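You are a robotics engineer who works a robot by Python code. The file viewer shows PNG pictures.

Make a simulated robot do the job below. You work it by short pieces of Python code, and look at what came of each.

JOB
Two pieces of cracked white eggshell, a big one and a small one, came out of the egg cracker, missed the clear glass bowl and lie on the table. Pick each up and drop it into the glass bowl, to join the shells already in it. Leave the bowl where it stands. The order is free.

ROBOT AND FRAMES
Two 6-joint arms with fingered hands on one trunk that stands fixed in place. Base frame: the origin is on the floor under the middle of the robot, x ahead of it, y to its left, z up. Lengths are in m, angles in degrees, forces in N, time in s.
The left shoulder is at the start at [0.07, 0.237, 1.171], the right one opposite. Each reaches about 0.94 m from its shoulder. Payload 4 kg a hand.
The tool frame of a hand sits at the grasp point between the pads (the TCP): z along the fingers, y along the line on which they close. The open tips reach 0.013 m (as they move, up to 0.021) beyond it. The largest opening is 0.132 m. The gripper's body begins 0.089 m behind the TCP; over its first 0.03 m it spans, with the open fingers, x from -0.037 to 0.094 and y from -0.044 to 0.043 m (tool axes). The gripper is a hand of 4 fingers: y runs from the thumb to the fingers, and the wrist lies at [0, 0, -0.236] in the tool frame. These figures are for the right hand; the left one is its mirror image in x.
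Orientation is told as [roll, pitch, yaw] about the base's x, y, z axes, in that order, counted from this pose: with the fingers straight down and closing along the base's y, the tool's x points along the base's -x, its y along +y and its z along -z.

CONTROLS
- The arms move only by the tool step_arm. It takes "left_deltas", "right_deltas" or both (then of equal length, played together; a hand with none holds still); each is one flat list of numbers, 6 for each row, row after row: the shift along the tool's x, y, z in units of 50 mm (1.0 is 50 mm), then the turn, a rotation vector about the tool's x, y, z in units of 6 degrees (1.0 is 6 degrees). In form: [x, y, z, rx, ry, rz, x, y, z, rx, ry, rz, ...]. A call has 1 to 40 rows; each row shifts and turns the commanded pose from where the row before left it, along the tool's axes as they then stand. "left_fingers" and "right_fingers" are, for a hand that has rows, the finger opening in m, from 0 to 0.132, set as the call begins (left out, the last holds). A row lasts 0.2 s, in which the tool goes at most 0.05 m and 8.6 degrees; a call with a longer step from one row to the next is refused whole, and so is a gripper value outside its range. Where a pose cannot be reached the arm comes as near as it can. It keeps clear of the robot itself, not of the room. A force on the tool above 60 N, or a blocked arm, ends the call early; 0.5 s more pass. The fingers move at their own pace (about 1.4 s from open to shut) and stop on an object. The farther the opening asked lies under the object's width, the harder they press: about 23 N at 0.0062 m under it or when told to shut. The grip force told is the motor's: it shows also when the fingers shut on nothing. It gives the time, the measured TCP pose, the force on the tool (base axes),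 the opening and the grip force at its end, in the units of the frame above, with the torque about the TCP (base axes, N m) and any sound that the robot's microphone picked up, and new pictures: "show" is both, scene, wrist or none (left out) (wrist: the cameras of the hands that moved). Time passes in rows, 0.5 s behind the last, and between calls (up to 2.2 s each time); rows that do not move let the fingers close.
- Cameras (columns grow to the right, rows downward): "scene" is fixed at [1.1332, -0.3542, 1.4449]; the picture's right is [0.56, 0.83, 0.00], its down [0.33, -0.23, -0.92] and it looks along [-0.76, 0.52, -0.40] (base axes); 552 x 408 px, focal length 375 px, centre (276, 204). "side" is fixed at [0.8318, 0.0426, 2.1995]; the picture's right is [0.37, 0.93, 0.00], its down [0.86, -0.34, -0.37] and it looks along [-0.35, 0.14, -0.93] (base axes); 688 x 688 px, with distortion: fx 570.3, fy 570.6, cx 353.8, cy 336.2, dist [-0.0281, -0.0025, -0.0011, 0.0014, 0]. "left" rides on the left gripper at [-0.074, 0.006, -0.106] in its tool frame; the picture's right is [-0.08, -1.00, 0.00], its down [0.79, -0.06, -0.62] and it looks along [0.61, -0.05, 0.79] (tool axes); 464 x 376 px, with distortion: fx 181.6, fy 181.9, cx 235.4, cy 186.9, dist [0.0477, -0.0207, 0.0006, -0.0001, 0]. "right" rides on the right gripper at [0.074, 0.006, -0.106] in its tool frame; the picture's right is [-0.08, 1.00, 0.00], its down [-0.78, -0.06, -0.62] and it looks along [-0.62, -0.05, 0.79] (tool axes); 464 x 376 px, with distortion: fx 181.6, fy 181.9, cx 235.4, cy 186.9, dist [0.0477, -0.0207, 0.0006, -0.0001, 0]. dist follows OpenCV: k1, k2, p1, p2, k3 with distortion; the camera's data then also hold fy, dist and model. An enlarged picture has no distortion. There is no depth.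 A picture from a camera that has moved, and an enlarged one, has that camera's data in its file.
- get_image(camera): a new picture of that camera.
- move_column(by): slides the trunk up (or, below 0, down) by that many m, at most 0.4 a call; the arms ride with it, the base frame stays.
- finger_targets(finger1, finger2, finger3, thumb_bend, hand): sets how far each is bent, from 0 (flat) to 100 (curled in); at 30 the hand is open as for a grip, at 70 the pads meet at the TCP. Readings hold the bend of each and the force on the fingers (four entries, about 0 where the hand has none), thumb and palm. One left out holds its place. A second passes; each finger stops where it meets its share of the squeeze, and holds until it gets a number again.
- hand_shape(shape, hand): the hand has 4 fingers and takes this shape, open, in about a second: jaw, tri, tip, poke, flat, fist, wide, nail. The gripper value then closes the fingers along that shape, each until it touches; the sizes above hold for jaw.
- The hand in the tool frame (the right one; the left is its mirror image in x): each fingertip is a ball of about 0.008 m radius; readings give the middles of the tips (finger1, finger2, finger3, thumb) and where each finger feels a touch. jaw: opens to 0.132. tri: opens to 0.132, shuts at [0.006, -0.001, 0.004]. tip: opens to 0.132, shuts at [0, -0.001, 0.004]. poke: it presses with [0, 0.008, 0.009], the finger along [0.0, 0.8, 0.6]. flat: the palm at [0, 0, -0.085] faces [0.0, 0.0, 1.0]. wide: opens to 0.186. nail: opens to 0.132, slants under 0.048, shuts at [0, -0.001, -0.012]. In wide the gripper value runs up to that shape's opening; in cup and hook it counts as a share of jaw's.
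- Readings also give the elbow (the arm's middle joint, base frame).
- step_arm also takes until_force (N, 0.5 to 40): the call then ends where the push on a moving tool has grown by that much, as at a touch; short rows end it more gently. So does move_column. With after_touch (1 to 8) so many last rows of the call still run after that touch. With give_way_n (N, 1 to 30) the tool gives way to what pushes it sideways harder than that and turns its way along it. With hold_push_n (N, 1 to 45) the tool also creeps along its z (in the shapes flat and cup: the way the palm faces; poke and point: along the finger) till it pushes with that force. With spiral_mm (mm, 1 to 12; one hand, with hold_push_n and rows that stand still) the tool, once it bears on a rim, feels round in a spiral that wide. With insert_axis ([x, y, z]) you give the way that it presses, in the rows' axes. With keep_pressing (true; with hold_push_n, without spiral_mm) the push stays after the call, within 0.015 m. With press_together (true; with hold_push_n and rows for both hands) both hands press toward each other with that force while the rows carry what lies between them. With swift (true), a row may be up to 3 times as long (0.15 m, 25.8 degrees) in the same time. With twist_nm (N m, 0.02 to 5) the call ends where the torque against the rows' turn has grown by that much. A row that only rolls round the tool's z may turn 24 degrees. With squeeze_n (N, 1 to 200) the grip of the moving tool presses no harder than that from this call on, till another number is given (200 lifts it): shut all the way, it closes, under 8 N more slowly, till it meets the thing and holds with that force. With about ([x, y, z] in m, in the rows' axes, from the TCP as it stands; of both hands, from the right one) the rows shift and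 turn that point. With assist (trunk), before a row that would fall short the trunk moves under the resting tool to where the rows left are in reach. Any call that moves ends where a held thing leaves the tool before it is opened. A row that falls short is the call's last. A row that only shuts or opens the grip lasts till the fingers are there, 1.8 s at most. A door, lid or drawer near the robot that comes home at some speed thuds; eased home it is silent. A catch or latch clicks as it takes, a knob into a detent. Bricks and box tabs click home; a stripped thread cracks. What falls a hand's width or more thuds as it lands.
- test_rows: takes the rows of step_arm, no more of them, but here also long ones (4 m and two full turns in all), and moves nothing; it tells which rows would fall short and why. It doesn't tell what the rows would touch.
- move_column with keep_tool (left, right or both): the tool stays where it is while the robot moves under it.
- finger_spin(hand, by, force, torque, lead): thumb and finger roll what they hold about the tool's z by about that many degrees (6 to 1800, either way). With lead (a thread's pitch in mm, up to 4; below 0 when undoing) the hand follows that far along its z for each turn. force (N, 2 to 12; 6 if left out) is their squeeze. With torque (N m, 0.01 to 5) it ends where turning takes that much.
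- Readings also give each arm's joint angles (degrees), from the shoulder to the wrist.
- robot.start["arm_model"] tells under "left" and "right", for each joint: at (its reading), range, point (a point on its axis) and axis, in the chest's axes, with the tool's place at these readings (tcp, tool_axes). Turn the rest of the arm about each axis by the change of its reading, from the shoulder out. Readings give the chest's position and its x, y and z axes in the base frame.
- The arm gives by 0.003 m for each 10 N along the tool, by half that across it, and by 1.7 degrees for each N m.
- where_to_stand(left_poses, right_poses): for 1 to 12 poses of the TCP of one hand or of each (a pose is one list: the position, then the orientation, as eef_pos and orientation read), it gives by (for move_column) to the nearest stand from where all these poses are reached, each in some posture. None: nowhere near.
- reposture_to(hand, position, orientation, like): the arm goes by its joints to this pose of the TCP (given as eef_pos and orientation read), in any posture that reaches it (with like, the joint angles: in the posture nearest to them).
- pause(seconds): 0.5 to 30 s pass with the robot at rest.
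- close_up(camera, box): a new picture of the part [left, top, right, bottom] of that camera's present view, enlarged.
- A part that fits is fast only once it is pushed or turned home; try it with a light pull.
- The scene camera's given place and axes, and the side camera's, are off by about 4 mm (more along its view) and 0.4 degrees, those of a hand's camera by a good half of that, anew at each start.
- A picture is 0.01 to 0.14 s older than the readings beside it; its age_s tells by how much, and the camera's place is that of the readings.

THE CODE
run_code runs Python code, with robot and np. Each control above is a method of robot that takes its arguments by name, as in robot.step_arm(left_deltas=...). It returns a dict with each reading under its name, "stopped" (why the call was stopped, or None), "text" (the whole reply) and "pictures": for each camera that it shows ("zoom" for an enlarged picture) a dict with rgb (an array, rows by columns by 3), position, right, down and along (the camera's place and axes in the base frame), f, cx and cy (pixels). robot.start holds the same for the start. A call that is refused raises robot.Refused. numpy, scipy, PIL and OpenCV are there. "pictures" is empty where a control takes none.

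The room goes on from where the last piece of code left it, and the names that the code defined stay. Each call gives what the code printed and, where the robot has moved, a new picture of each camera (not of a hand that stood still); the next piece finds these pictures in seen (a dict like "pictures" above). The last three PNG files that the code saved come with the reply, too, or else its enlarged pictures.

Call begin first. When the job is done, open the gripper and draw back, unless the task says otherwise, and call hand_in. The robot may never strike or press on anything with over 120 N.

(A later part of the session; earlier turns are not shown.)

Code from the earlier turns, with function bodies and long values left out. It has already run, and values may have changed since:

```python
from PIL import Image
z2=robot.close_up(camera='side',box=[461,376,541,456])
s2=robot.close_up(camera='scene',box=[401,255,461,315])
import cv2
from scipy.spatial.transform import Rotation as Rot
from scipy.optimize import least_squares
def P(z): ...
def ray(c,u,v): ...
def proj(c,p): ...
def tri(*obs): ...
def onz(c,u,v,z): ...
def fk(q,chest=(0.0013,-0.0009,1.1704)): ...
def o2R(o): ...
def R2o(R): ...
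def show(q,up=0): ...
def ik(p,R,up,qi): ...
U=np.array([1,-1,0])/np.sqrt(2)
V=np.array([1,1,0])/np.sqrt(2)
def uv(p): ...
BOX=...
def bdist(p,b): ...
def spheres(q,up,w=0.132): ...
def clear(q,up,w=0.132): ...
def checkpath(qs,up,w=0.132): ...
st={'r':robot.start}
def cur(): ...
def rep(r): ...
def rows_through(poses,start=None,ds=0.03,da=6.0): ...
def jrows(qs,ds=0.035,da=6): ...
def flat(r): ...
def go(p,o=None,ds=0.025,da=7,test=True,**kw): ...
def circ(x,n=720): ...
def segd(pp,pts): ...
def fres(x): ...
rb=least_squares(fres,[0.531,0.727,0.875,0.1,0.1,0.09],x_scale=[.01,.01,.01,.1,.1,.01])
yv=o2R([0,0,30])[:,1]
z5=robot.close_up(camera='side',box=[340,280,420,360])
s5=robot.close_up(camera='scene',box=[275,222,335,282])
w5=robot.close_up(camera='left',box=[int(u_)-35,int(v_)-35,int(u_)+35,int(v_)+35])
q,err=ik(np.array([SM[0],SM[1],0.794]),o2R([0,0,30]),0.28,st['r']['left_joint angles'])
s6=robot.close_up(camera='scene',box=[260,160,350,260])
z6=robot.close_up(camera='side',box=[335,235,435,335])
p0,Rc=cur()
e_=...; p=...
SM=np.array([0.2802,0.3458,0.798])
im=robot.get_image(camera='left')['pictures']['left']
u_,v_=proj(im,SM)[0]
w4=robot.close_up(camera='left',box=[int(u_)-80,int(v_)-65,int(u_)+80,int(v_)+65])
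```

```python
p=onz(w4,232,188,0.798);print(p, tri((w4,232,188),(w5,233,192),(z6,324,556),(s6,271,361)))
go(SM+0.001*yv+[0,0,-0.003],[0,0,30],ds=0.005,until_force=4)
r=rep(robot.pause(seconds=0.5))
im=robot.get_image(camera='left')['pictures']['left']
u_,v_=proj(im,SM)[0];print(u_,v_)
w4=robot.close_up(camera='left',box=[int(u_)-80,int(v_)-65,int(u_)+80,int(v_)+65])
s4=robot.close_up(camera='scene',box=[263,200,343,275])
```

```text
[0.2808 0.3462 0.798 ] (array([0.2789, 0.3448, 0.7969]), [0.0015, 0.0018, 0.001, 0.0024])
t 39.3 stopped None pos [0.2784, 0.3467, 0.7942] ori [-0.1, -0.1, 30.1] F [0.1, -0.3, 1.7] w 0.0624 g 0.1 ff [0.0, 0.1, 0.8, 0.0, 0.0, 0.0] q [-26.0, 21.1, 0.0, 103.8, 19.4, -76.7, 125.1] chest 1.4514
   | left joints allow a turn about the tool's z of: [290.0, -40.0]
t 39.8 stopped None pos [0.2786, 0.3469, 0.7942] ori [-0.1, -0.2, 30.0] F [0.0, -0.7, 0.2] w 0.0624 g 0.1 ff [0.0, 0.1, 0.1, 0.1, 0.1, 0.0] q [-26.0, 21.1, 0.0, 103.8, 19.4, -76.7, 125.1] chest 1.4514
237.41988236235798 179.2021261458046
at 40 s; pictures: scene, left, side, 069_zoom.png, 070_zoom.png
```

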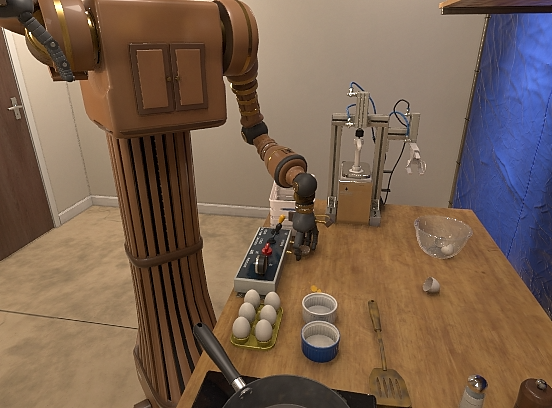

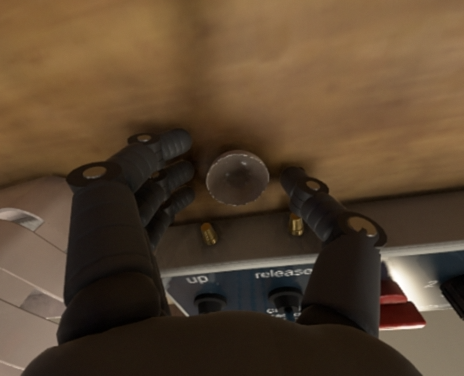

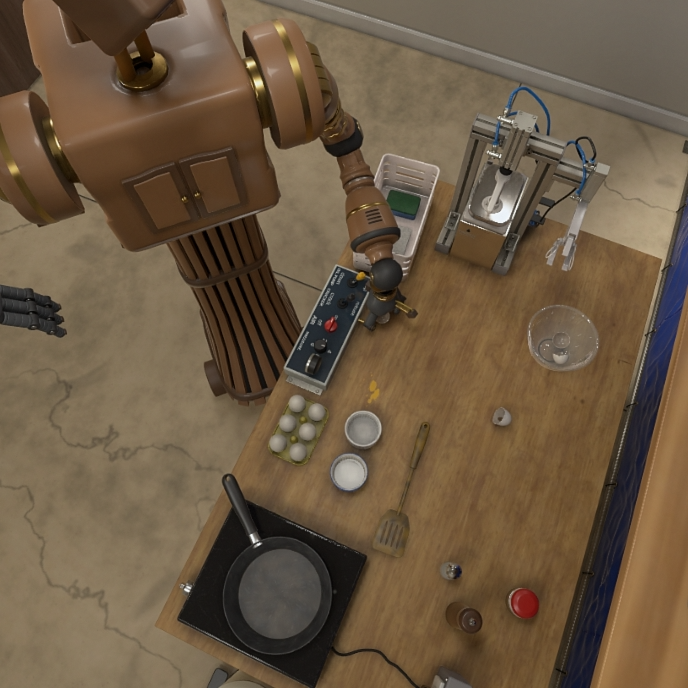

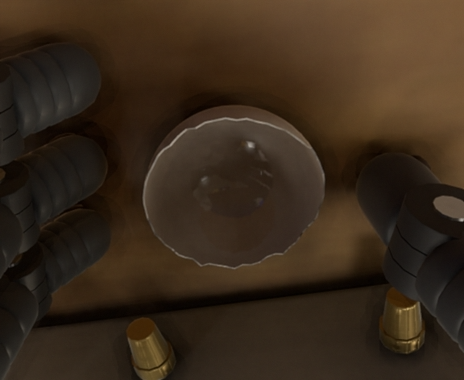

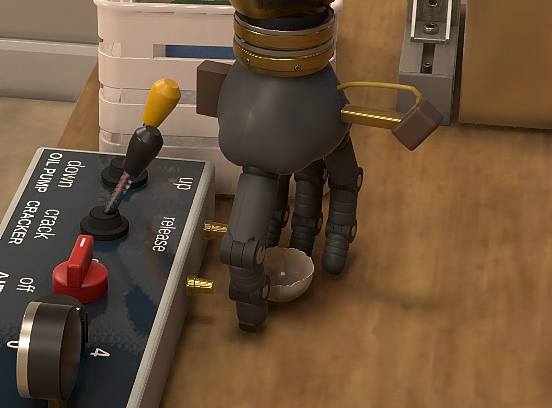

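```python
r=rep(robot.step_arm(left_deltas=[-0.001/0.05,-0.0005/0.05,-0.0015/0.05,0,0,0, 0,0,0,0,0,0],left_fingers=0.052,squeeze_n=1.5))
r=rep(robot.step_arm(left_deltas=[0]*6*8,left_fingers=0.0,squeeze_n=1.5));print(r['left_fingertips'],r['left_bend'])
w4=robot.close_up(camera='left',box=[157,114,317,244])
s4=robot.close_up(camera='scene',box=[273,215,333,270])
```

```text
t 40.6 stopped None pos [0.2785, 0.3476, 0.7961] ori [-0.1, -0.2, 30.0] F [-0.1, -0.3, -0.1] w 0.0539 g 0.1 ff [0.0, 0.1, 0.1, 0.0, 0.1, 0.0] q [-26.0, 21.4, 0.0, 104.0, 19.6, -77.0, 125.2] chest 1.4514
   | left joints allow a turn about the tool's z of: [290.0, -40.0]
t 43.1 stopped None pos [0.2785, 0.3475, 0.7961] ori [-0.1, -0.2, 30.0] F [-0.1, -0.5, 0.2] w 0.022 g 1.6 ff [0.1, 0.3, 0.2, 0.0, 0.3, 0.0] q [-26.0, 21.3, 0.0, 104.0, 19.6, -76.9, 125.2] chest 1.4514
   | left joints allow a turn about the tool's z of: [290.0, -40.0]
[[-0.0225, 0.0075, 0.0044], [0.0001, 0.023, 0.0048], [0.0228, 0.0074, 0.0054], [-0.0005, -0.0247, 0.003]] [71.0, 61.0, 71.0, 60.0]
at 43 s; pictures: scene, left, side, 074_zoom.png, 075_zoom.png
```

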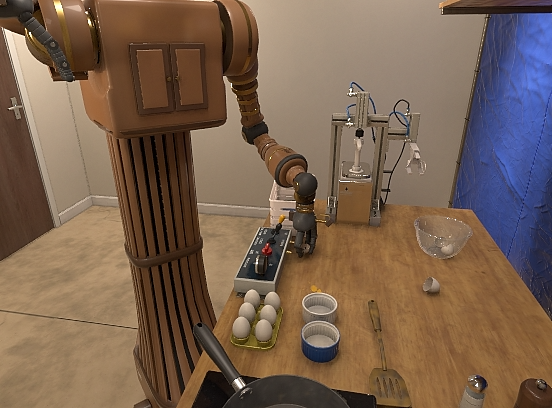

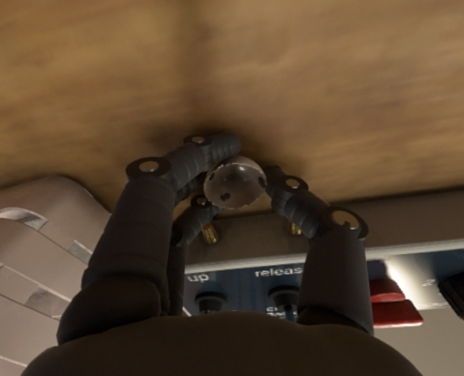

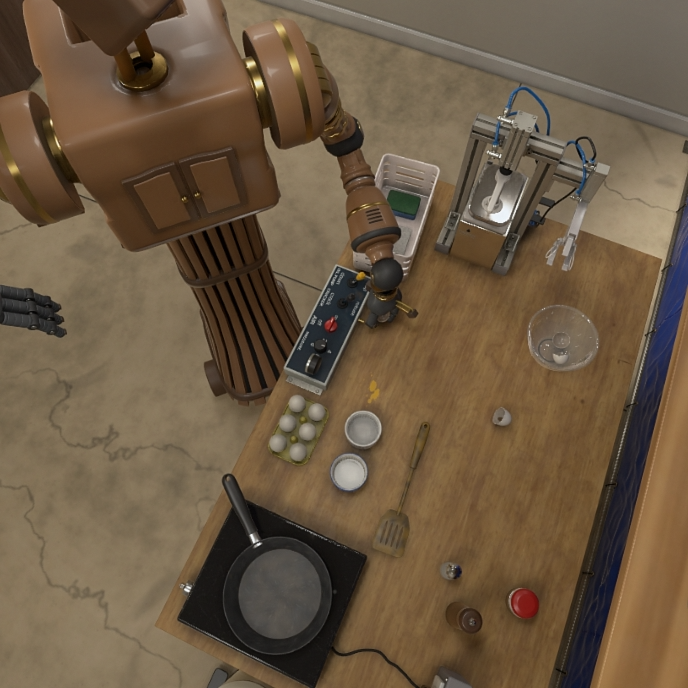

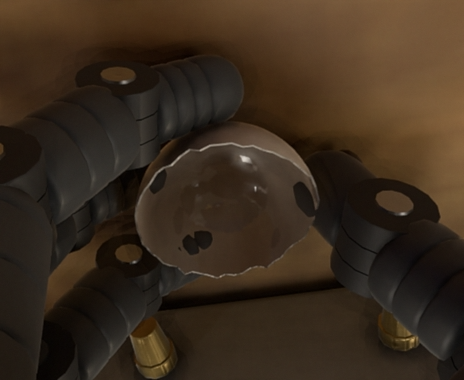

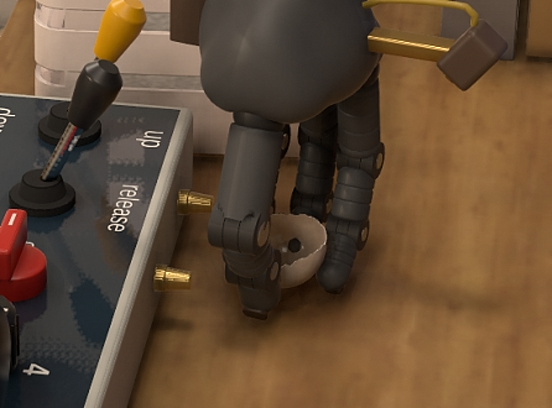

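```python
p0,_=cur()
go([p0[0],p0[1],p0[2]+0.03],None,ds=0.005)
go([p0[0]+0.01,p0[1]+0.01,0.93],[0,0,30],ds=0.012)
print(st['r']['left_fingertips'])
w4=robot.close_up(camera='left',box=[157,114,317,244])
s4=robot.close_up(camera='scene',box=[273,190,343,265])
```

```text
t 44.7 stopped None pos [0.2789, 0.3484, 0.8255] ori [-0.1, -0.2, 30.0] F [0.6, -0.4, 0.1] w 0.0207 g 1.2 ff [0.1, 0.4, 0.1, 0.0, 0.6, 0.0] q [-27.4, 24.0, 0.0, 109.6, 21.5, -80.5, 128.0] chest 1.4514
   | left joints allow a turn about the tool's z of: [300.0, -40.0]
t 46.7 stopped None pos [0.2882, 0.3578, 0.9314] ori [-0.1, -0.3, 30.0] F [0.3, -1.2, 1.0] w 0.0207 g 1.4 ff [0.1, 0.5, 0.2, 0.0, 0.6, 0.0] q [-29.2, 40.4, 0.0, 125.4, 34.3, -89.0, 142.1] chest 1.4514
   | left joints allow a turn about the tool's z of: [310.0, -30.0]
[[-0.0232, 0.0061, 0.0058], [-0.0001, 0.0238, 0.0052], [0.0228, 0.0074, 0.0054], [-0.0002, -0.0241, 0.0029]]
at 47 s; pictures: scene, left, side, 081_zoom.png, 082_zoom.png
```

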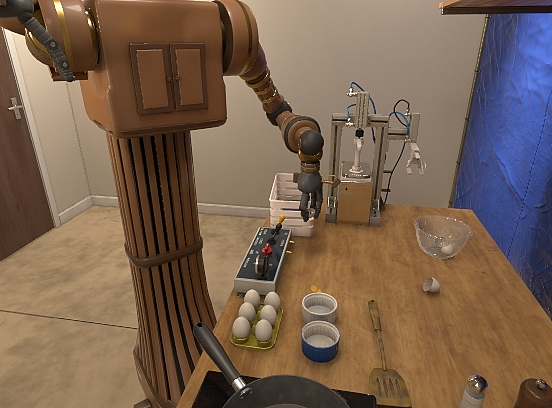

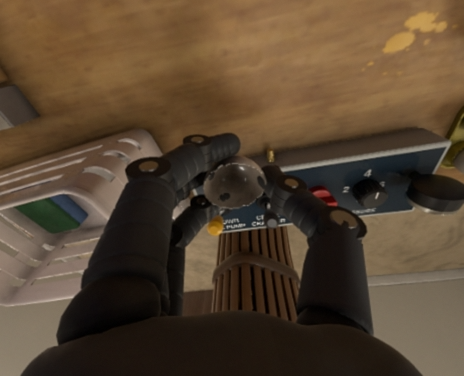

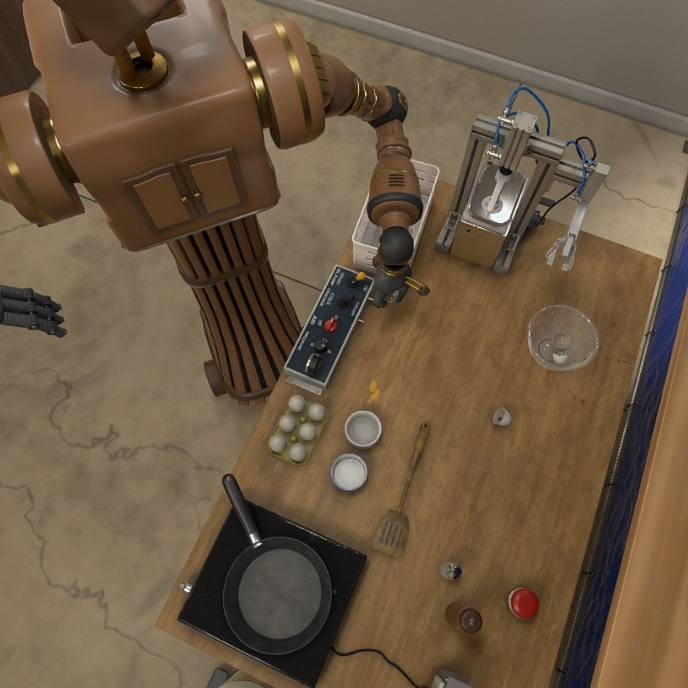

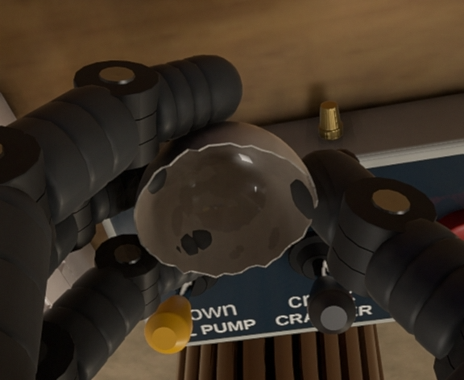

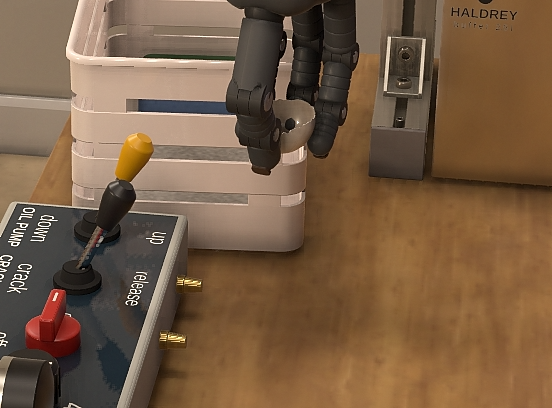

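```python
f1=robot.close_up(camera='side',box=[530,150,630,280])
f2=robot.close_up(camera='scene',box=[380,100,450,185])
def tiltR(yaw,tu=0,tv=0):
    # fingers lean toward +u by tu, toward +v by tv degrees
    z=np.tan(np.radians(tu))*U+np.tan(np.radians(tv))*V+np.array([0,0,-1.]);z/=np.linalg.norm(z)
    ax=np.cross([0,0,-1.],z);s=np.linalg.norm(ax)
    Rt=np.eye(3) if s<1e-9 else Rot.from_rotvec(ax/s*np.arcsin(s)).as_matrix()
    return Rt@o2R([0,0,yaw])
BOX['fork']=([-0.56,0.74,0.99],[-0.215,0.85,1.12]);BOX['post']=([-0.56,0.70,0.98],[-0.33,0.86,1.25])
for up in (0.2,0.15):
  for tu,tv in ((0,0),(-10,5),(-12,12),(-15,15)):
    for z in (0.845,0.93):
        q,err=ik(np.array([0.528,0.715,z]),tiltR(35,tu,tv),up,[40,40,0,40,20,-80,100]);cl=clear(q,up,0.055)
        print(up,tu,tv,z,round(err,4),q.round(0),cl['fork'],cl['cracker'],cl['post'])
```

```text
0.2 0 0 0.845 0.0135 [ 51.  42.   0.  10.  26. -68.  81.] 0.029 0.117 0.143
0.2 0 0 0.93 0.0 [ 46.  46.   0.  29.  30. -86.  86.] 0.022 0.09 0.127
0.2 -10 5 0.845 0.0023 [ 52.  38.   0.  10.  13. -66.  89.] 0.059 0.139 0.158
0.2 -10 5 0.93 0.0 [ 39.  44.   0.  42.  22. -88.  95.] 0.024 0.085 0.135
0.2 -12 12 0.845 0.0 [ 34.  39.   0.  37.  17. -72.  98.] 0.057 0.096 0.16
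0.2 -12 12 0.93 0.0 [ 30.  45.   0.  55.  23. -86. 101.] 0.024 0.057 0.136
0.2 -15 15 0.845 0.0 [ 31.  39.   0.  42.  14. -72. 101.] 0.066 0.092 0.161
0.2 -15 15 0.93 0.0 [ 27.  44.   0.  58.  19. -85. 103.] 0.025 0.055 0.138
0.15 0 0 0.845 0.0008 [ 56.  43.   0.  10.  24. -75.  81.] 0.029 0.117 0.144
0.15 0 0 0.93 0.0 [ 44.  48.   0.  40.  33. -94.  90.] 0.022 0.071 0.12
0.15 -10 5 0.845 0.0 [ 41.  42.   0.  35.  20. -82.  93.] 0.048 0.1 0.156
0.15 -10 5 0.93 0.0 [ 38.  46.   0.  50.  24. -95.  96.] 0.024 0.071 0.135
0.15 -12 12 0.845 0.0 [ 30.  43.   0.  49.  21. -81. 100.] 0.048 0.07 0.148
0.15 -12 12 0.93 0.0 [ 30.  48.   0.  60.  25. -92. 102.] 0.024 0.045 0.132
0.15 -15 15 0.845 0.0 [ 28.  42.   0.  52.  17. -80. 103.] 0.057 0.068 0.153
0.15 -15 15 0.93 0.0 [ 28.  47.   0.  64.  22. -92. 104.] 0.025 0.042 0.137
at 47 s; pictures: 084_zoom.png, 085_zoom.png
```

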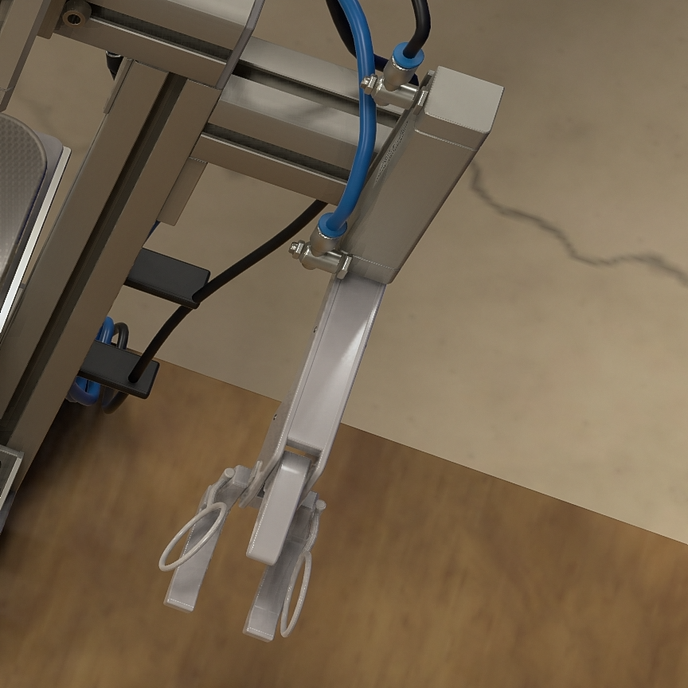

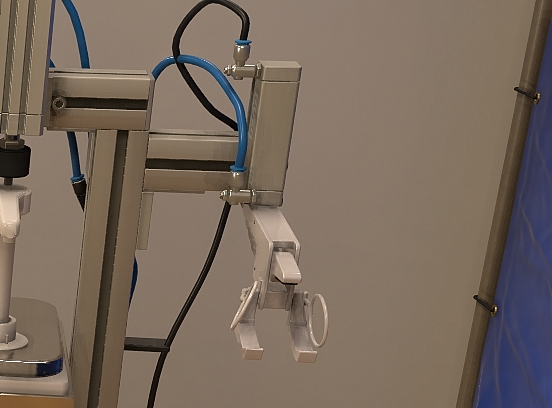

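```python
for o in (((f1,179,608),(f2,253,356)),((f1,258,639),(f2,306,359)),((f1,262,561),(f2,291,279)),((f1,166,567),(f2,234,327)),((f1,286,634),(f2,322,343)),((f1,308,450),(f2,287,245)),((f1,463,125),(f2,283,67))):
    p,e_=tri(*o);print(p,uv(p),e_)
def cpath(poses,up,w=0.055,n=8):
    p,R=cur();q=np.array(st['r']['left_joint angles'])
    for p1,R1 in poses:
        p1=np.array(p1);rv=Rot.from_matrix(R.T@R1).as_rotvec();cl=[];es=[]
        for s in np.linspace(0,1,n):
            q,err=ik(p*(1-s)+p1*s,R@Rot.from_rotvec(rv*s).as_matrix(),up,q);cl.append(clear(q,up,w));es.append(err)
        print(p1,round(max(es),4),q.round(0),{k:min(x[k] for x in cl) for k in BOX if k!='shelf'})
        p,R=p1,R1
RB=tiltR(35,-12,6)
cpath([([0.46,0.42,0.94],o2R([0,0,35]))],0.28)
cpath([([0.46,0.42,0.94],o2R([0,0,35])),([0.57,0.64,0.925],RB),([0.532,0.712,0.915],RB),([0.528,0.715,0.845],RB)],0.18)
```

```text
[0.3907 0.7094 1.0243] [-0.2253  0.7779  1.0243] [0.0016, 0.0016]
[0.4173 0.7338 1.0249] [-0.2238  0.8139  1.0249] [0.002, 0.002]
[0.405  0.7198 1.0828] [-0.2226  0.7954  1.0828] [0.0022, 0.0022]
[0.377  0.7028 1.0433] [-0.2304  0.7636  1.0433] [0.0023, 0.0023]
[0.4242 0.7389 1.0377] [-0.2225  0.8225  1.0377] [0.002, 0.002]
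[0.3689 0.7601 1.0925] [-0.2766  0.7983  1.0925] [0.0013, 0.0013]
[0.3018 0.8229 1.2027] [-0.3685  0.7953  1.2027] [0.0035, 0.0035]
[0.46 0.42 0.94] 0.0 [  3.  32.   0.  97.  32. -99. 129.] {'table': 0.138, 'basket': 0.049, 'ctrl': 0.095, 'levers': 0.062, 'cracker': 0.068, 'fork': 0.199, 'post': 0.25}
[0.46 0.42 0.94] 0.0 [   7.   40.    0.  108.   43. -110.  137.] {'table': 0.138, 'basket': 0.049, 'ctrl': 0.095, 'levers': 0.062, 'cracker': -0.02, 'fork': 0.186, 'post': 0.191}
[0.57  0.64  0.925] 0.0 [ 38.  37.   0.  53.  15. -96. 102.] {'table': 0.124, 'basket': 0.097, 'ctrl': 0.216, 'levers': 0.172, 'cracker': 0.035, 'fork': 0.105, 'post': 0.198}
[0.532 0.712 0.915] 0.0 [ 38.  43.   0.  44.  19. -89.  96.] {'table': 0.114, 'basket': 0.168, 'ctrl': 0.278, 'levers': 0.225, 'cracker': 0.089, 'fork': 0.035, 'post': 0.142}
[0.528 0.715 0.845] 0.0 [ 43.  39.   0.  27.  15. -75.  93.] {'table': 0.044, 'basket': 0.185, 'ctrl': 0.298, 'levers': 0.248, 'cracker': 0.089, 'fork': 0.035, 'post': 0.142}
at 47 s; pictures: none, as the robot has not moved
```

```python
cpath([([0.53,0.46,0.93],o2R([0,0,35]))],0.28)
q,err=ik(np.array([0.53,0.46,0.93]),o2R([0,0,35]),0.18,[20,35,0,80,30,-100,120]);print(q,err,clear(q,0.18))
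go([0.53,0.46,0.93],[0,0,35],ds=0.015)
r=rep(robot.move_column(by=-0.10,keep_tool='left'))
```

```text
[0.53 0.46 0.93] 0.0 [ 17.  29.   0.  78.  28. -96. 119.] {'table': 0.137, 'basket': 0.049, 'ctrl': 0.095, 'levers': 0.062, 'cracker': 0.065, 'fork': 0.186, 'post': 0.243}
[  19.2668   34.5496    0.       89.0712   34.3766 -108.5146  124.4524] 1.6783777914676547e-12 {'table': 0.137, 'basket': 0.097, 'ctrl': 0.203, 'levers': 0.151, 'cracker': 0.08, 'fork': 0.171, 'shelf': 0.744, 'post': 0.23}
t 50.9 stopped None pos [0.5312, 0.4587, 0.9271] ori [0.1, 0.4, 35.1] F [0.2, -0.3, 0.5] w 0.0207 g 1.4 ff [0.0, 0.5, 0.1, 0.0, 0.6, 0.1] q [17.1, 28.6, 0.0, 76.8, 27.4, -95.8, 118.8] chest 1.4514
   | left joints allow a turn about the tool's z of: [290.0, -50.0]
t 52.9 stopped None pos [0.5313, 0.46, 0.9282] ori [0.0, 0.3, 35.1] F [0.1, 0.0, 0.0] w 0.0207 g 1.8 ff [0.1, 0.4, 0.1, 0.1, 0.4, 0.0] q [19.7, 33.8, 0.0, 88.1, 33.6, -108.4, 124.0] chest 1.3538
at 53 s; pictures: scene, right, left, side
```

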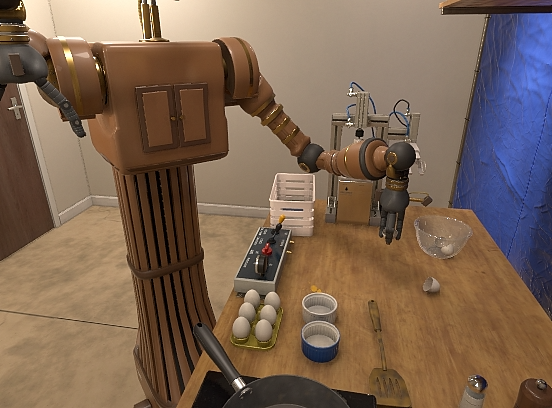

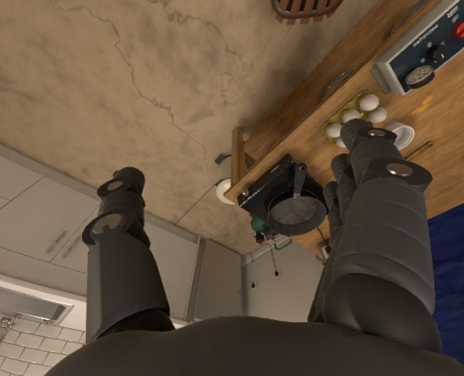

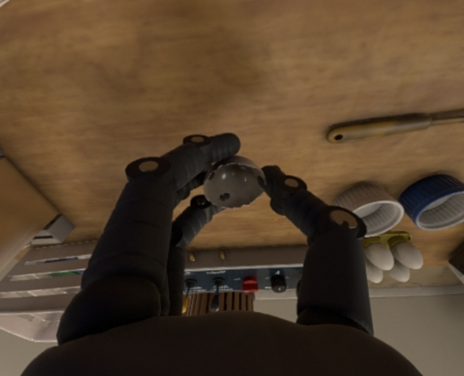

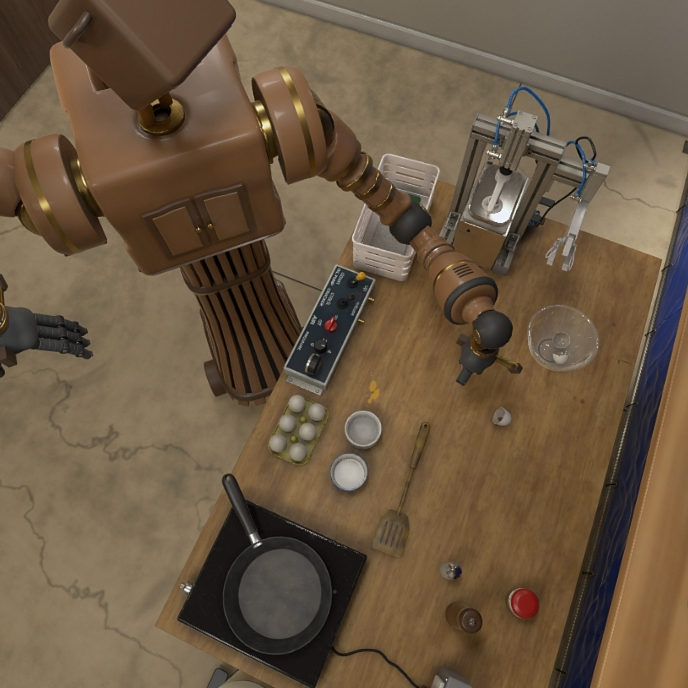

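```python
RB=tiltR(35,-12,5)
go([0.58,0.645,0.925],RB,ds=0.015,da=3)
go([0.538,0.716,0.915],RB,ds=0.012)
w6=robot.close_up(camera='left',box=[115,40,355,240])
s7=robot.close_up(camera='scene',box=[380,130,490,270])
```

```text
t 55.9 stopped None pos [0.5792, 0.6441, 0.9241] ori [12.8, -2.7, 34.6] F [0.1, 0.1, -0.3] w 0.0206 g 1.6 ff [0.0, 0.5, 0.0, 0.1, 0.5, 0.1] q [42.7, 35.3, 0.0, 45.8, 12.1, -93.5, 100.2] chest 1.3538
   | left joints allow a turn about the tool's z of: [270.0, -70.0]
t 57.8 stopped None pos [0.5393, 0.7157, 0.9161] ori [12.9, -2.9, 34.7] F [-0.2, 0.5, 0.3] w 0.0206 g 1.5 ff [0.0, 0.4, 0.0, 0.0, 0.5, 0.0] q [43.0, 41.6, 0.0, 37.8, 16.0, -87.0, 93.8] chest 1.3538
   | left joints allow a turn about the tool's z of: [260.0, -70.0]
at 58 s; pictures: scene, left, side, 094_zoom.png, 095_zoom.png
```

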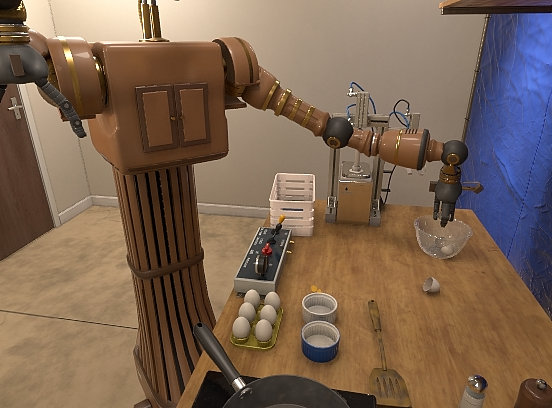

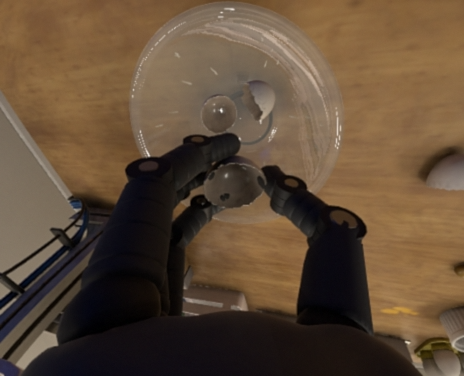

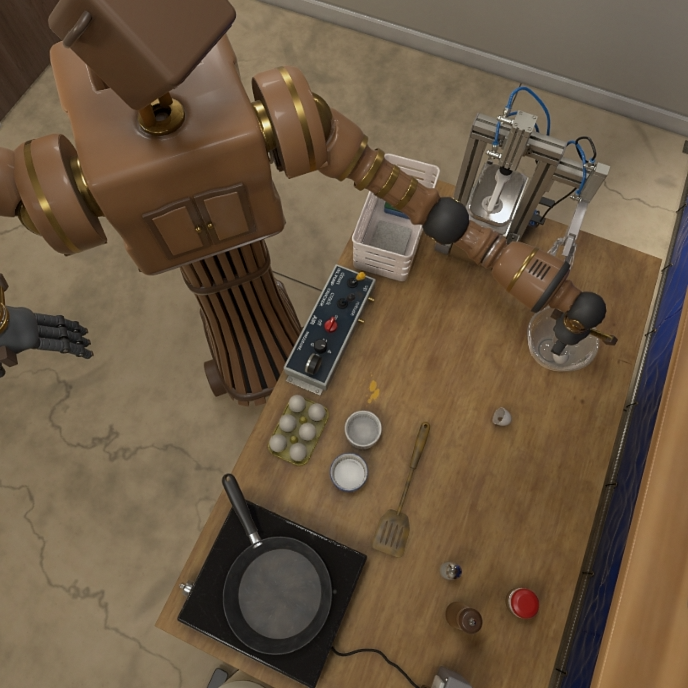

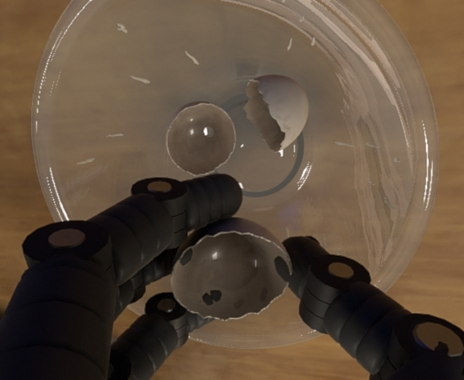

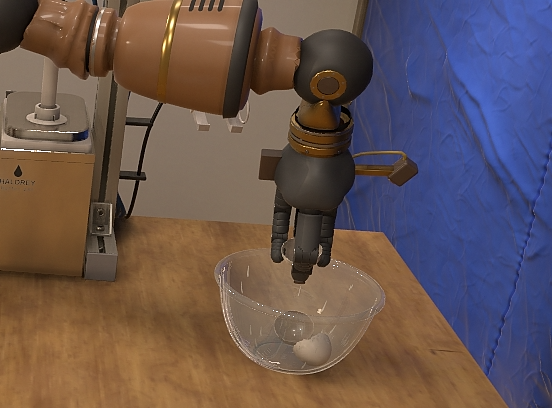

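```python
RB=tiltR(35,-11,4)
q,err=ik(np.array([0.531,0.715,0.848]),RB,0.1834,st['r']['left_joint angles']);print(q,err,clear(q,0.1834))
go([0.531,0.715,0.848],RB,ds=0.007,until_force=4)
w6=robot.close_up(camera='left',box=[95,40,375,280])
s7=robot.close_up(camera='scene',box=[400,185,485,270])
```

```text
[ 53.8333  38.3991   0.      10.2223  10.6151 -69.0177  88.9986] 0.0010847930882538807 {'table': 0.041, 'basket': 0.247, 'ctrl': 0.355, 'levers': 0.303, 'cracker': 0.141, 'fork': 0.063, 'shelf': 0.648, 'post': 0.141}
t 61.0 stopped None pos [0.5301, 0.7149, 0.8468] ori [11.1, -1.6, 34.7] F [-0.7, 0.6, 0.6] w 0.0203 g 2.2 ff [0.2, 0.6, 0.1, 0.1, 1.9, 0.0] q [52.8, 38.6, 0.0, 12.5, 11.6, -70.9, 88.9] chest 1.3509
   | left joints allow a turn about the tool's z of: [260.0, -80.0]
at 61 s; pictures: scene, left, side, 099_zoom.png, 100_zoom.png
```

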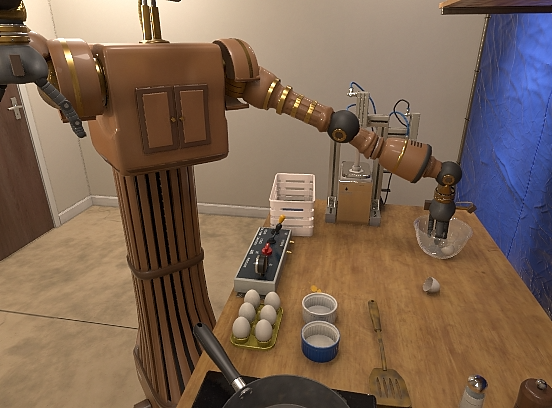

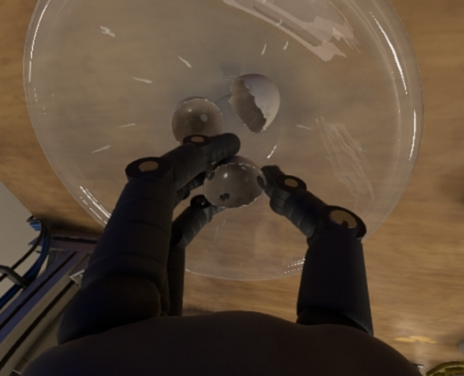

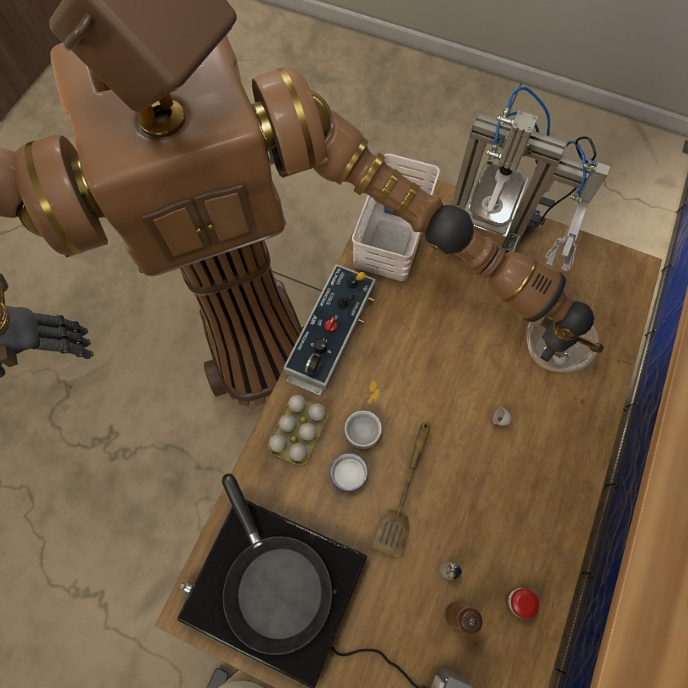

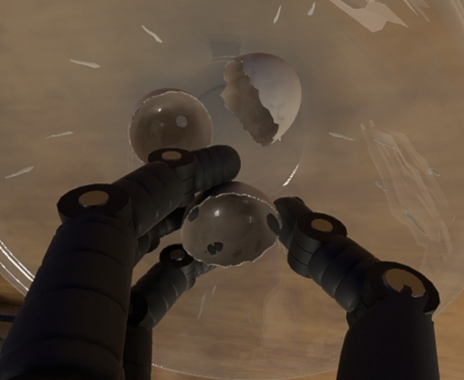

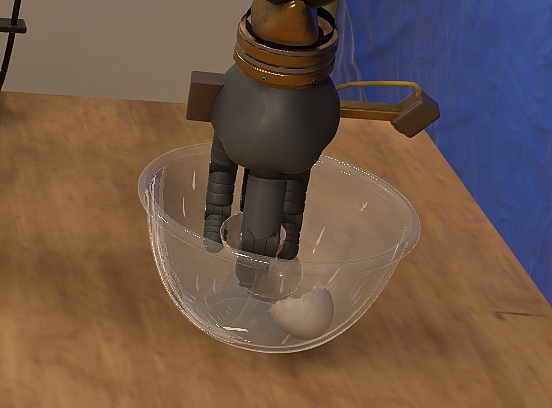

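```python
go([0.521,0.727,0.858],RB,ds=0.006)
r=rep(robot.pause(seconds=0.5));print(r['left_fingertips'])
s8=robot.close_up(camera='scene',box=[402,195,482,275])
img=s8['pictures']['zoom']['rgb'].copy()
for q_ in proj(s8,circ(rb.x,60)): cv2.circle(img,(int(round(q_[0])),int(round(q_[1]))),1,(0,255,0),-1)
Image.fromarray(img).save('chk.png')
```

```text
t 62.4 stopped None pos [0.5208, 0.7265, 0.8588] ori [11.3, -2.1, 34.6] F [0.7, 0.3, -0.1] w 0.0203 g 1.6 ff [0.1, 0.7, 0.1, 0.0, 0.7, 0.2] q [46.5, 40.7, 0.0, 22.9, 15.7, -76.1, 89.7] chest 1.3508
   | left joints allow a turn about the tool's z of: [260.0, -80.0]
t 62.9 stopped None pos [0.5207, 0.7265, 0.8588] ori [11.4, -2.1, 34.7] F [1.4, -0.6, -0.2] w 0.0203 g 1.5 ff [0.1, 0.7, 0.0, 0.0, 0.7, 0.1] q [46.5, 40.7, 0.0, 22.9, 15.7, -76.1, 89.7] chest 1.3508
[[-0.0223, 0.0075, 0.0043], [-0.0001, 0.0238, 0.0052], [0.0228, 0.0074, 0.0054], [-0.0002, -0.0241, 0.0029]]
at 63 s; pictures: scene, left, side, chk.png
```

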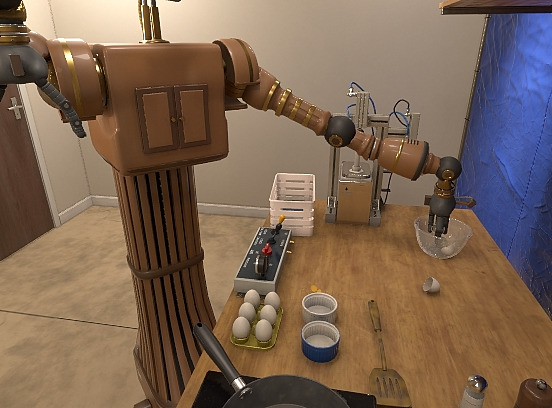

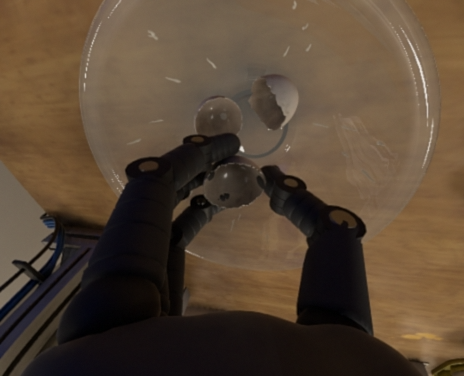

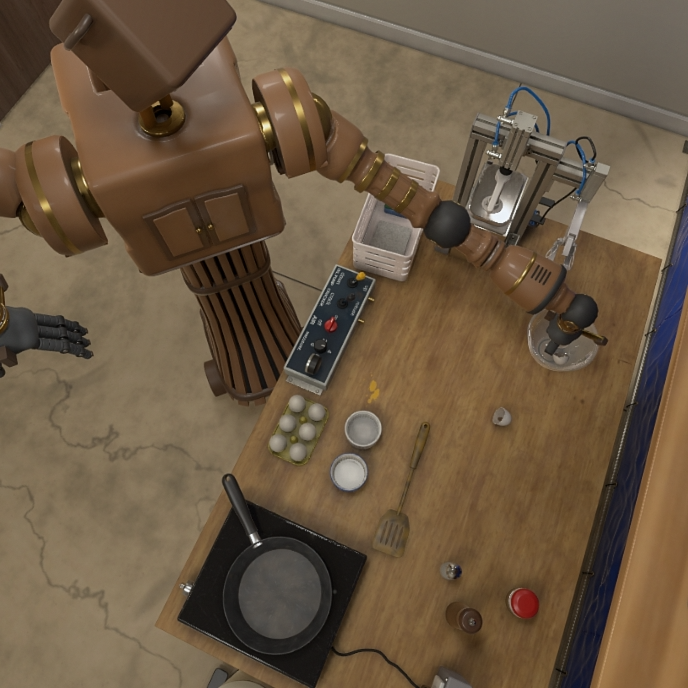

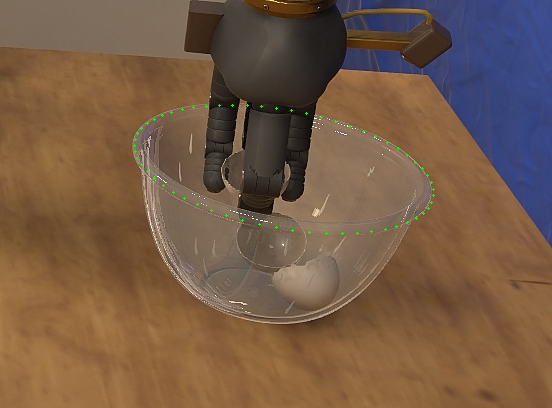

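```python
r=rep(robot.step_arm(left_deltas=[0]*6*4,left_fingers=0.052));print(r['left_fingertips'])
r=rep(robot.pause(seconds=1))
w6=robot.close_up(camera='left',box=[115,40,355,240])
s8=robot.close_up(camera='scene',box=[402,195,482,275])
```

```text
t 64.8 stopped None pos [0.5208, 0.7265, 0.8588] ori [11.4, -2.1, 34.7] F [0.1, 0.4, -0.4] w 0.0523 g 0.1 ff [0.1, 0.0, 0.0, 0.0, 0.1, 0.0] q [46.5, 40.7, 0.0, 22.9, 15.7, -76.1, 89.7] chest 1.3508
   | left joints allow a turn about the tool's z of: [260.0, -80.0]
[[-0.0226, 0.0344, 0.005], [0.0, 0.0345, 0.0054], [0.0223, 0.0343, 0.0058], [-0.0002, -0.0355, 0.0044]]
t 65.8 stopped None pos [0.5208, 0.7265, 0.8588] ori [11.4, -2.1, 34.7] F [-1.0, -0.4, 0.1] w 0.0523 g 0.0 ff [0.1, 0.0, 0.1, 0.0, 0.0, 0.0] q [46.5, 40.7, 0.0, 22.9, 15.7, -76.1, 89.7] chest 1.3508
at 66 s; pictures: scene, left, side, 109_zoom.png, 110_zoom.png
```

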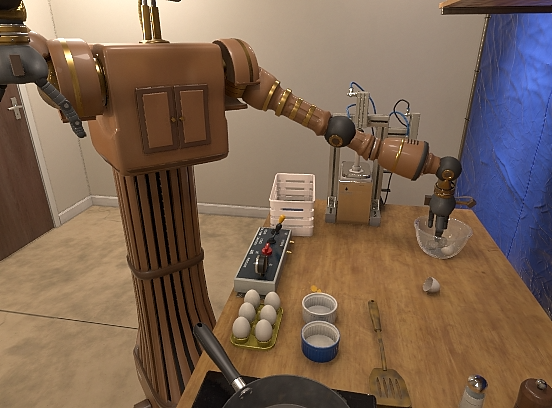

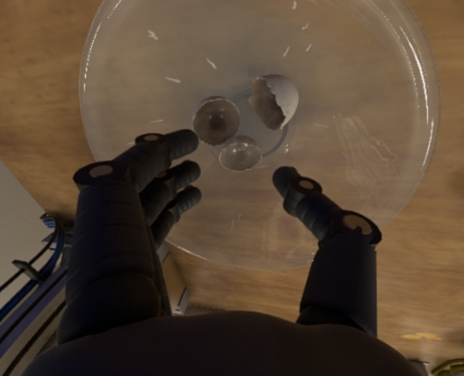

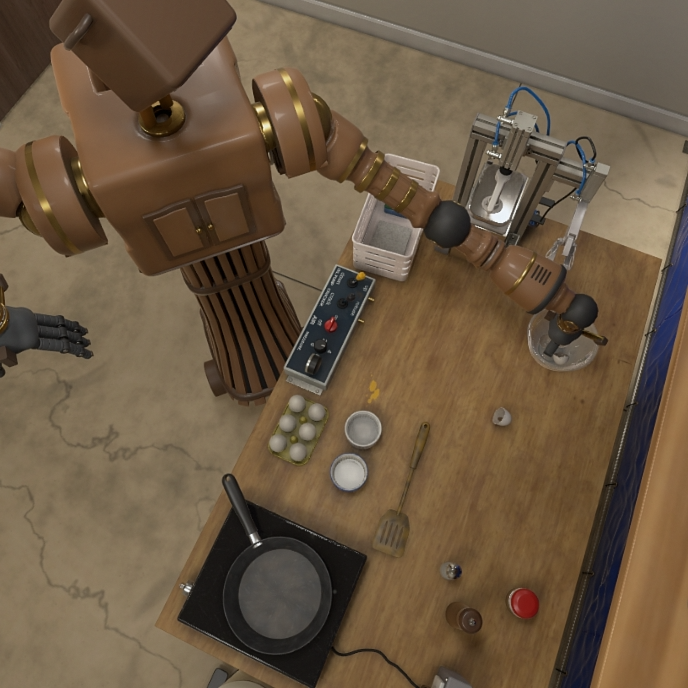

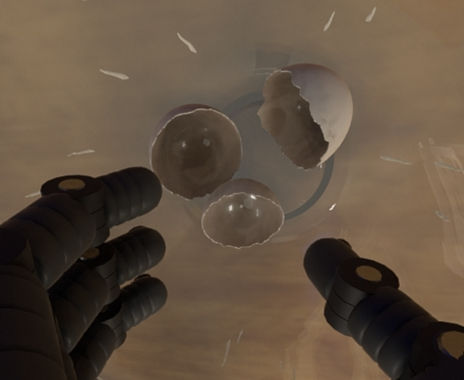

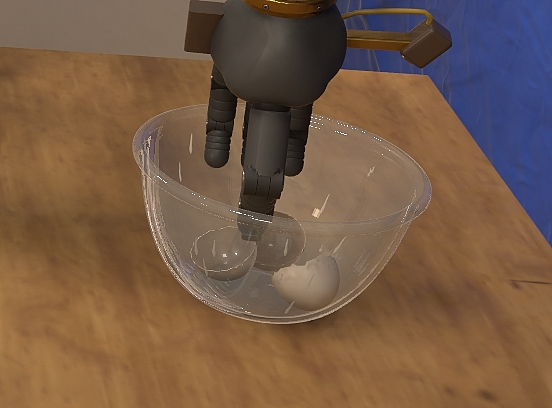

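```python
go([0.533,0.716,0.92],RB,ds=0.012)
go([0.60,0.62,0.925],RB,ds=0.02)
pz2=[(345,270),(373,282),(377,325),(355,375),(320,407),(295,408),(275,385),(277,350),(293,308),(320,282)]
ps2=[(272,148),(288,160),(287,200),(270,228),(245,244),(228,242),(222,215),(232,185),(252,158)]
def circ2(x,n=360):
    az,el=x[3],x[4];nrm=np.array([np.cos(el)*np.cos(az),np.cos(el)*np.sin(az),np.sin(el)])
    e1=np.cross(nrm,[0,0,1]);e1/=np.linalg.norm(e1);e2=np.cross(nrm,e1);t=np.linspace(0,2*np.pi,n)
    return x[:3]+x[5]*(np.outer(np.cos(t),e1)+np.outer(np.sin(t),e2))
f_=lambda x:np.r_[segd(proj(z2,circ2(x)),np.array(pz2)),segd(proj(s2,circ2(x)),np.array(ps2))]
for az0 in (-90,-130):
    rr=least_squares(f_,[0.6413,0.5095,0.8028,np.radians(az0),0.4,0.022],x_scale=[.01,.01,.01,.3,.3,.01]);print(rr.x[:3],np.degrees(rr.x[3:5]),rr.x[5],rr.fun.round(1))
```

```text
t 67.4 stopped None pos [0.5328, 0.716, 0.9216] ori [12.0, -2.0, 34.7] F [0.0, -0.2, 0.0] w 0.0523 g 0.0 ff [0.0, 0.1, 0.0, 0.1, 0.0, 0.1] q [42.2, 42.7, 0.0, 39.6, 18.1, -89.1, 93.5] chest 1.3508
   | left joints allow a turn about the tool's z of: [260.0, -70.0]
t 68.9 stopped None pos [0.601, 0.6198, 0.9244] ori [11.5, -2.2, 34.7] F [0.4, 0.5, 0.1] w 0.0522 g 0.0 ff [0.0, 0.0, 0.1, 0.0, 0.1, 0.0] q [46.3, 32.6, 0.0, 42.6, 10.2, -93.6, 100.8] chest 1.3508
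   | left joints allow a turn about the tool's z of: [270.0, -70.0]
[0.641  0.5098 0.8024] [-131.7474   26.5251] 0.022263774019578846 [0.3 0.3 1.3 1.4 0.3 0.7 0.8 0.3 1.8 0.4 0.8 0.5 2.2 1.2 1.1 0.1 0.9 1.5
 0.6]
[0.641  0.5098 0.8024] [-131.7474   26.5251] 0.022263765937047857 [0.3 0.3 1.3 1.4 0.3 0.7 0.8 0.3 1.8 0.4 0.8 0.5 2.2 1.2 1.1 0.1 0.9 1.5
 0.6]
at 69 s; pictures: scene, left, side
```

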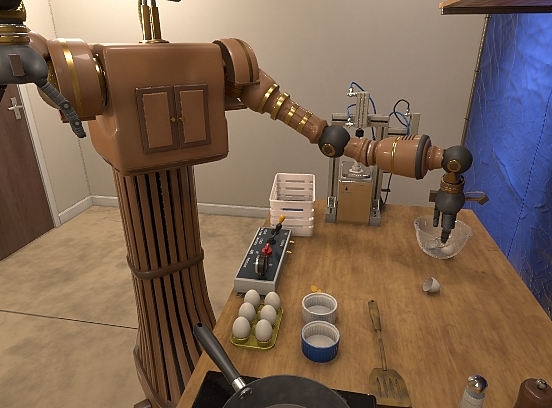

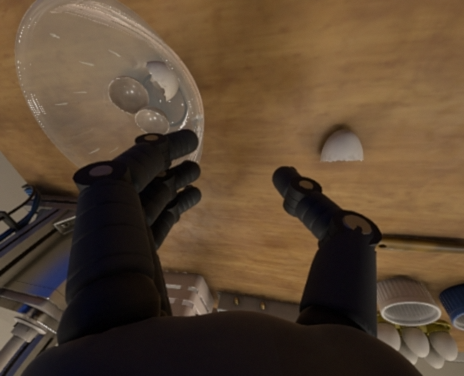

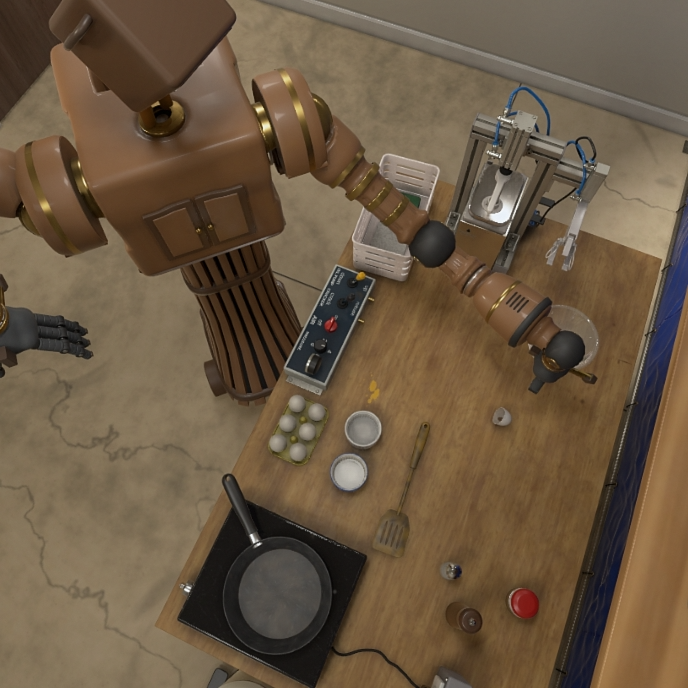

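```python
BG=np.array([0.6485,0.5187,0.799]);YB=48
for up in (0.18,0.12,0.10):
    for z in (0.90,0.803):
        q,err=ik(np.array([BG[0],BG[1],z]),o2R([0,0,YB]),up,[45,25,0,40,15,-90,110]);print(up,z,q.round(0),round(err,4),clear(q,up,0.062))
go([BG[0],BG[1],0.90],[0,0,YB],ds=0.02,da=4,left_fingers=0.064)
r=rep(robot.move_column(by=-0.06,keep_tool='left'))
im=robot.get_image(camera='left')['pictures']['left']
u_,v_=proj(im,BG)[0];print(u_,v_)
w7=robot.close_up(camera='left',box=[int(u_)-40,int(v_)-35,int(u_)+40,int(v_)+35])
img=w7['pictures']['zoom']['rgb'].copy()
for q_ in proj(w7,circ2(rr.x,40)): cv2.circle(img,(int(round(q_[0])),int(round(q_[1]))),1,(0,255,0),-1)
q_=proj(w7,BG)[0];cv2.circle(img,(int(q_[0]),int(q_[1])),3,(255,0,0),-1)
Image.fromarray(img).save('chk.png')
```

```text
0.18 0.9 [ 48.  26.   0.  41.  17. -92. 118.] 0.0 {'table': 0.107, 'basket': 0.202, 'ctrl': 0.29, 'levers': 0.236, 'cracker': 0.187, 'fork': 0.193, 'shelf': 0.714, 'post': 0.28}
0.18 0.803 [ 56.  23.   0.  10.  14. -67. 113.] 0.008 {'table': 0.011, 'basket': 0.25, 'ctrl': 0.324, 'levers': 0.273, 'cracker': 0.207, 'fork': 0.208, 'shelf': 0.618, 'post': 0.303}
0.12 0.9 [  48.   28.    0.   50.   19. -101.  120.] 0.0 {'table': 0.107, 'basket': 0.152, 'ctrl': 0.241, 'levers': 0.192, 'cracker': 0.18, 'fork': 0.186, 'shelf': 0.714, 'post': 0.273}
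0.12 0.803 [ 49.  25.   0.  32.  16. -84. 117.] 0.0 {'table': 0.01, 'basket': 0.162, 'ctrl': 0.24, 'levers': 0.191, 'cracker': 0.196, 'fork': 0.197, 'shelf': 0.617, 'post': 0.288}
0.1 0.9 [  49.   28.    0.   52.   19. -103.  120.] 0.0 {'table': 0.107, 'basket': 0.139, 'ctrl': 0.227, 'levers': 0.181, 'cracker': 0.179, 'fork': 0.185, 'shelf': 0.714, 'post': 0.272}
0.1 0.803 [ 48.  26.   0.  37.  17. -88. 118.] 0.0 {'table': 0.01, 'basket': 0.139, 'ctrl': 0.218, 'levers': 0.17, 'cracker': 0.191, 'fork': 0.194, 'shelf': 0.617, 'post': 0.284}
t 70.6 stopped None pos [0.6475, 0.5195, 0.8995] ori [-0.2, 0.4, 48.4] F [-0.5, 0.7, 0.8] w 0.0632 g 0.1 ff [0.1, 0.0, 0.1, 0.0, 0.1, 0.0] q [47.7, 26.5, 0.0, 40.8, 17.9, -91.7, 118.7] chest 1.3508
   | left joints allow a turn about the tool's z of: [290.0, -50.0]
t 72.2 stopped None pos [0.6489, 0.5202, 0.8997] ori [-0.2, 0.4, 48.4] F [-1.1, 0.3, -0.3] w 0.0632 g 0.1 ff [0.1, 0.0, 0.1, 0.0, 0.1, 0.1] q [48.1, 28.1, 0.0, 49.4, 19.1, -100.6, 120.3] chest 1.2923
235.95549077006345 125.66739087682919
at 72 s; pictures: scene, right, left, side, chk.png
```

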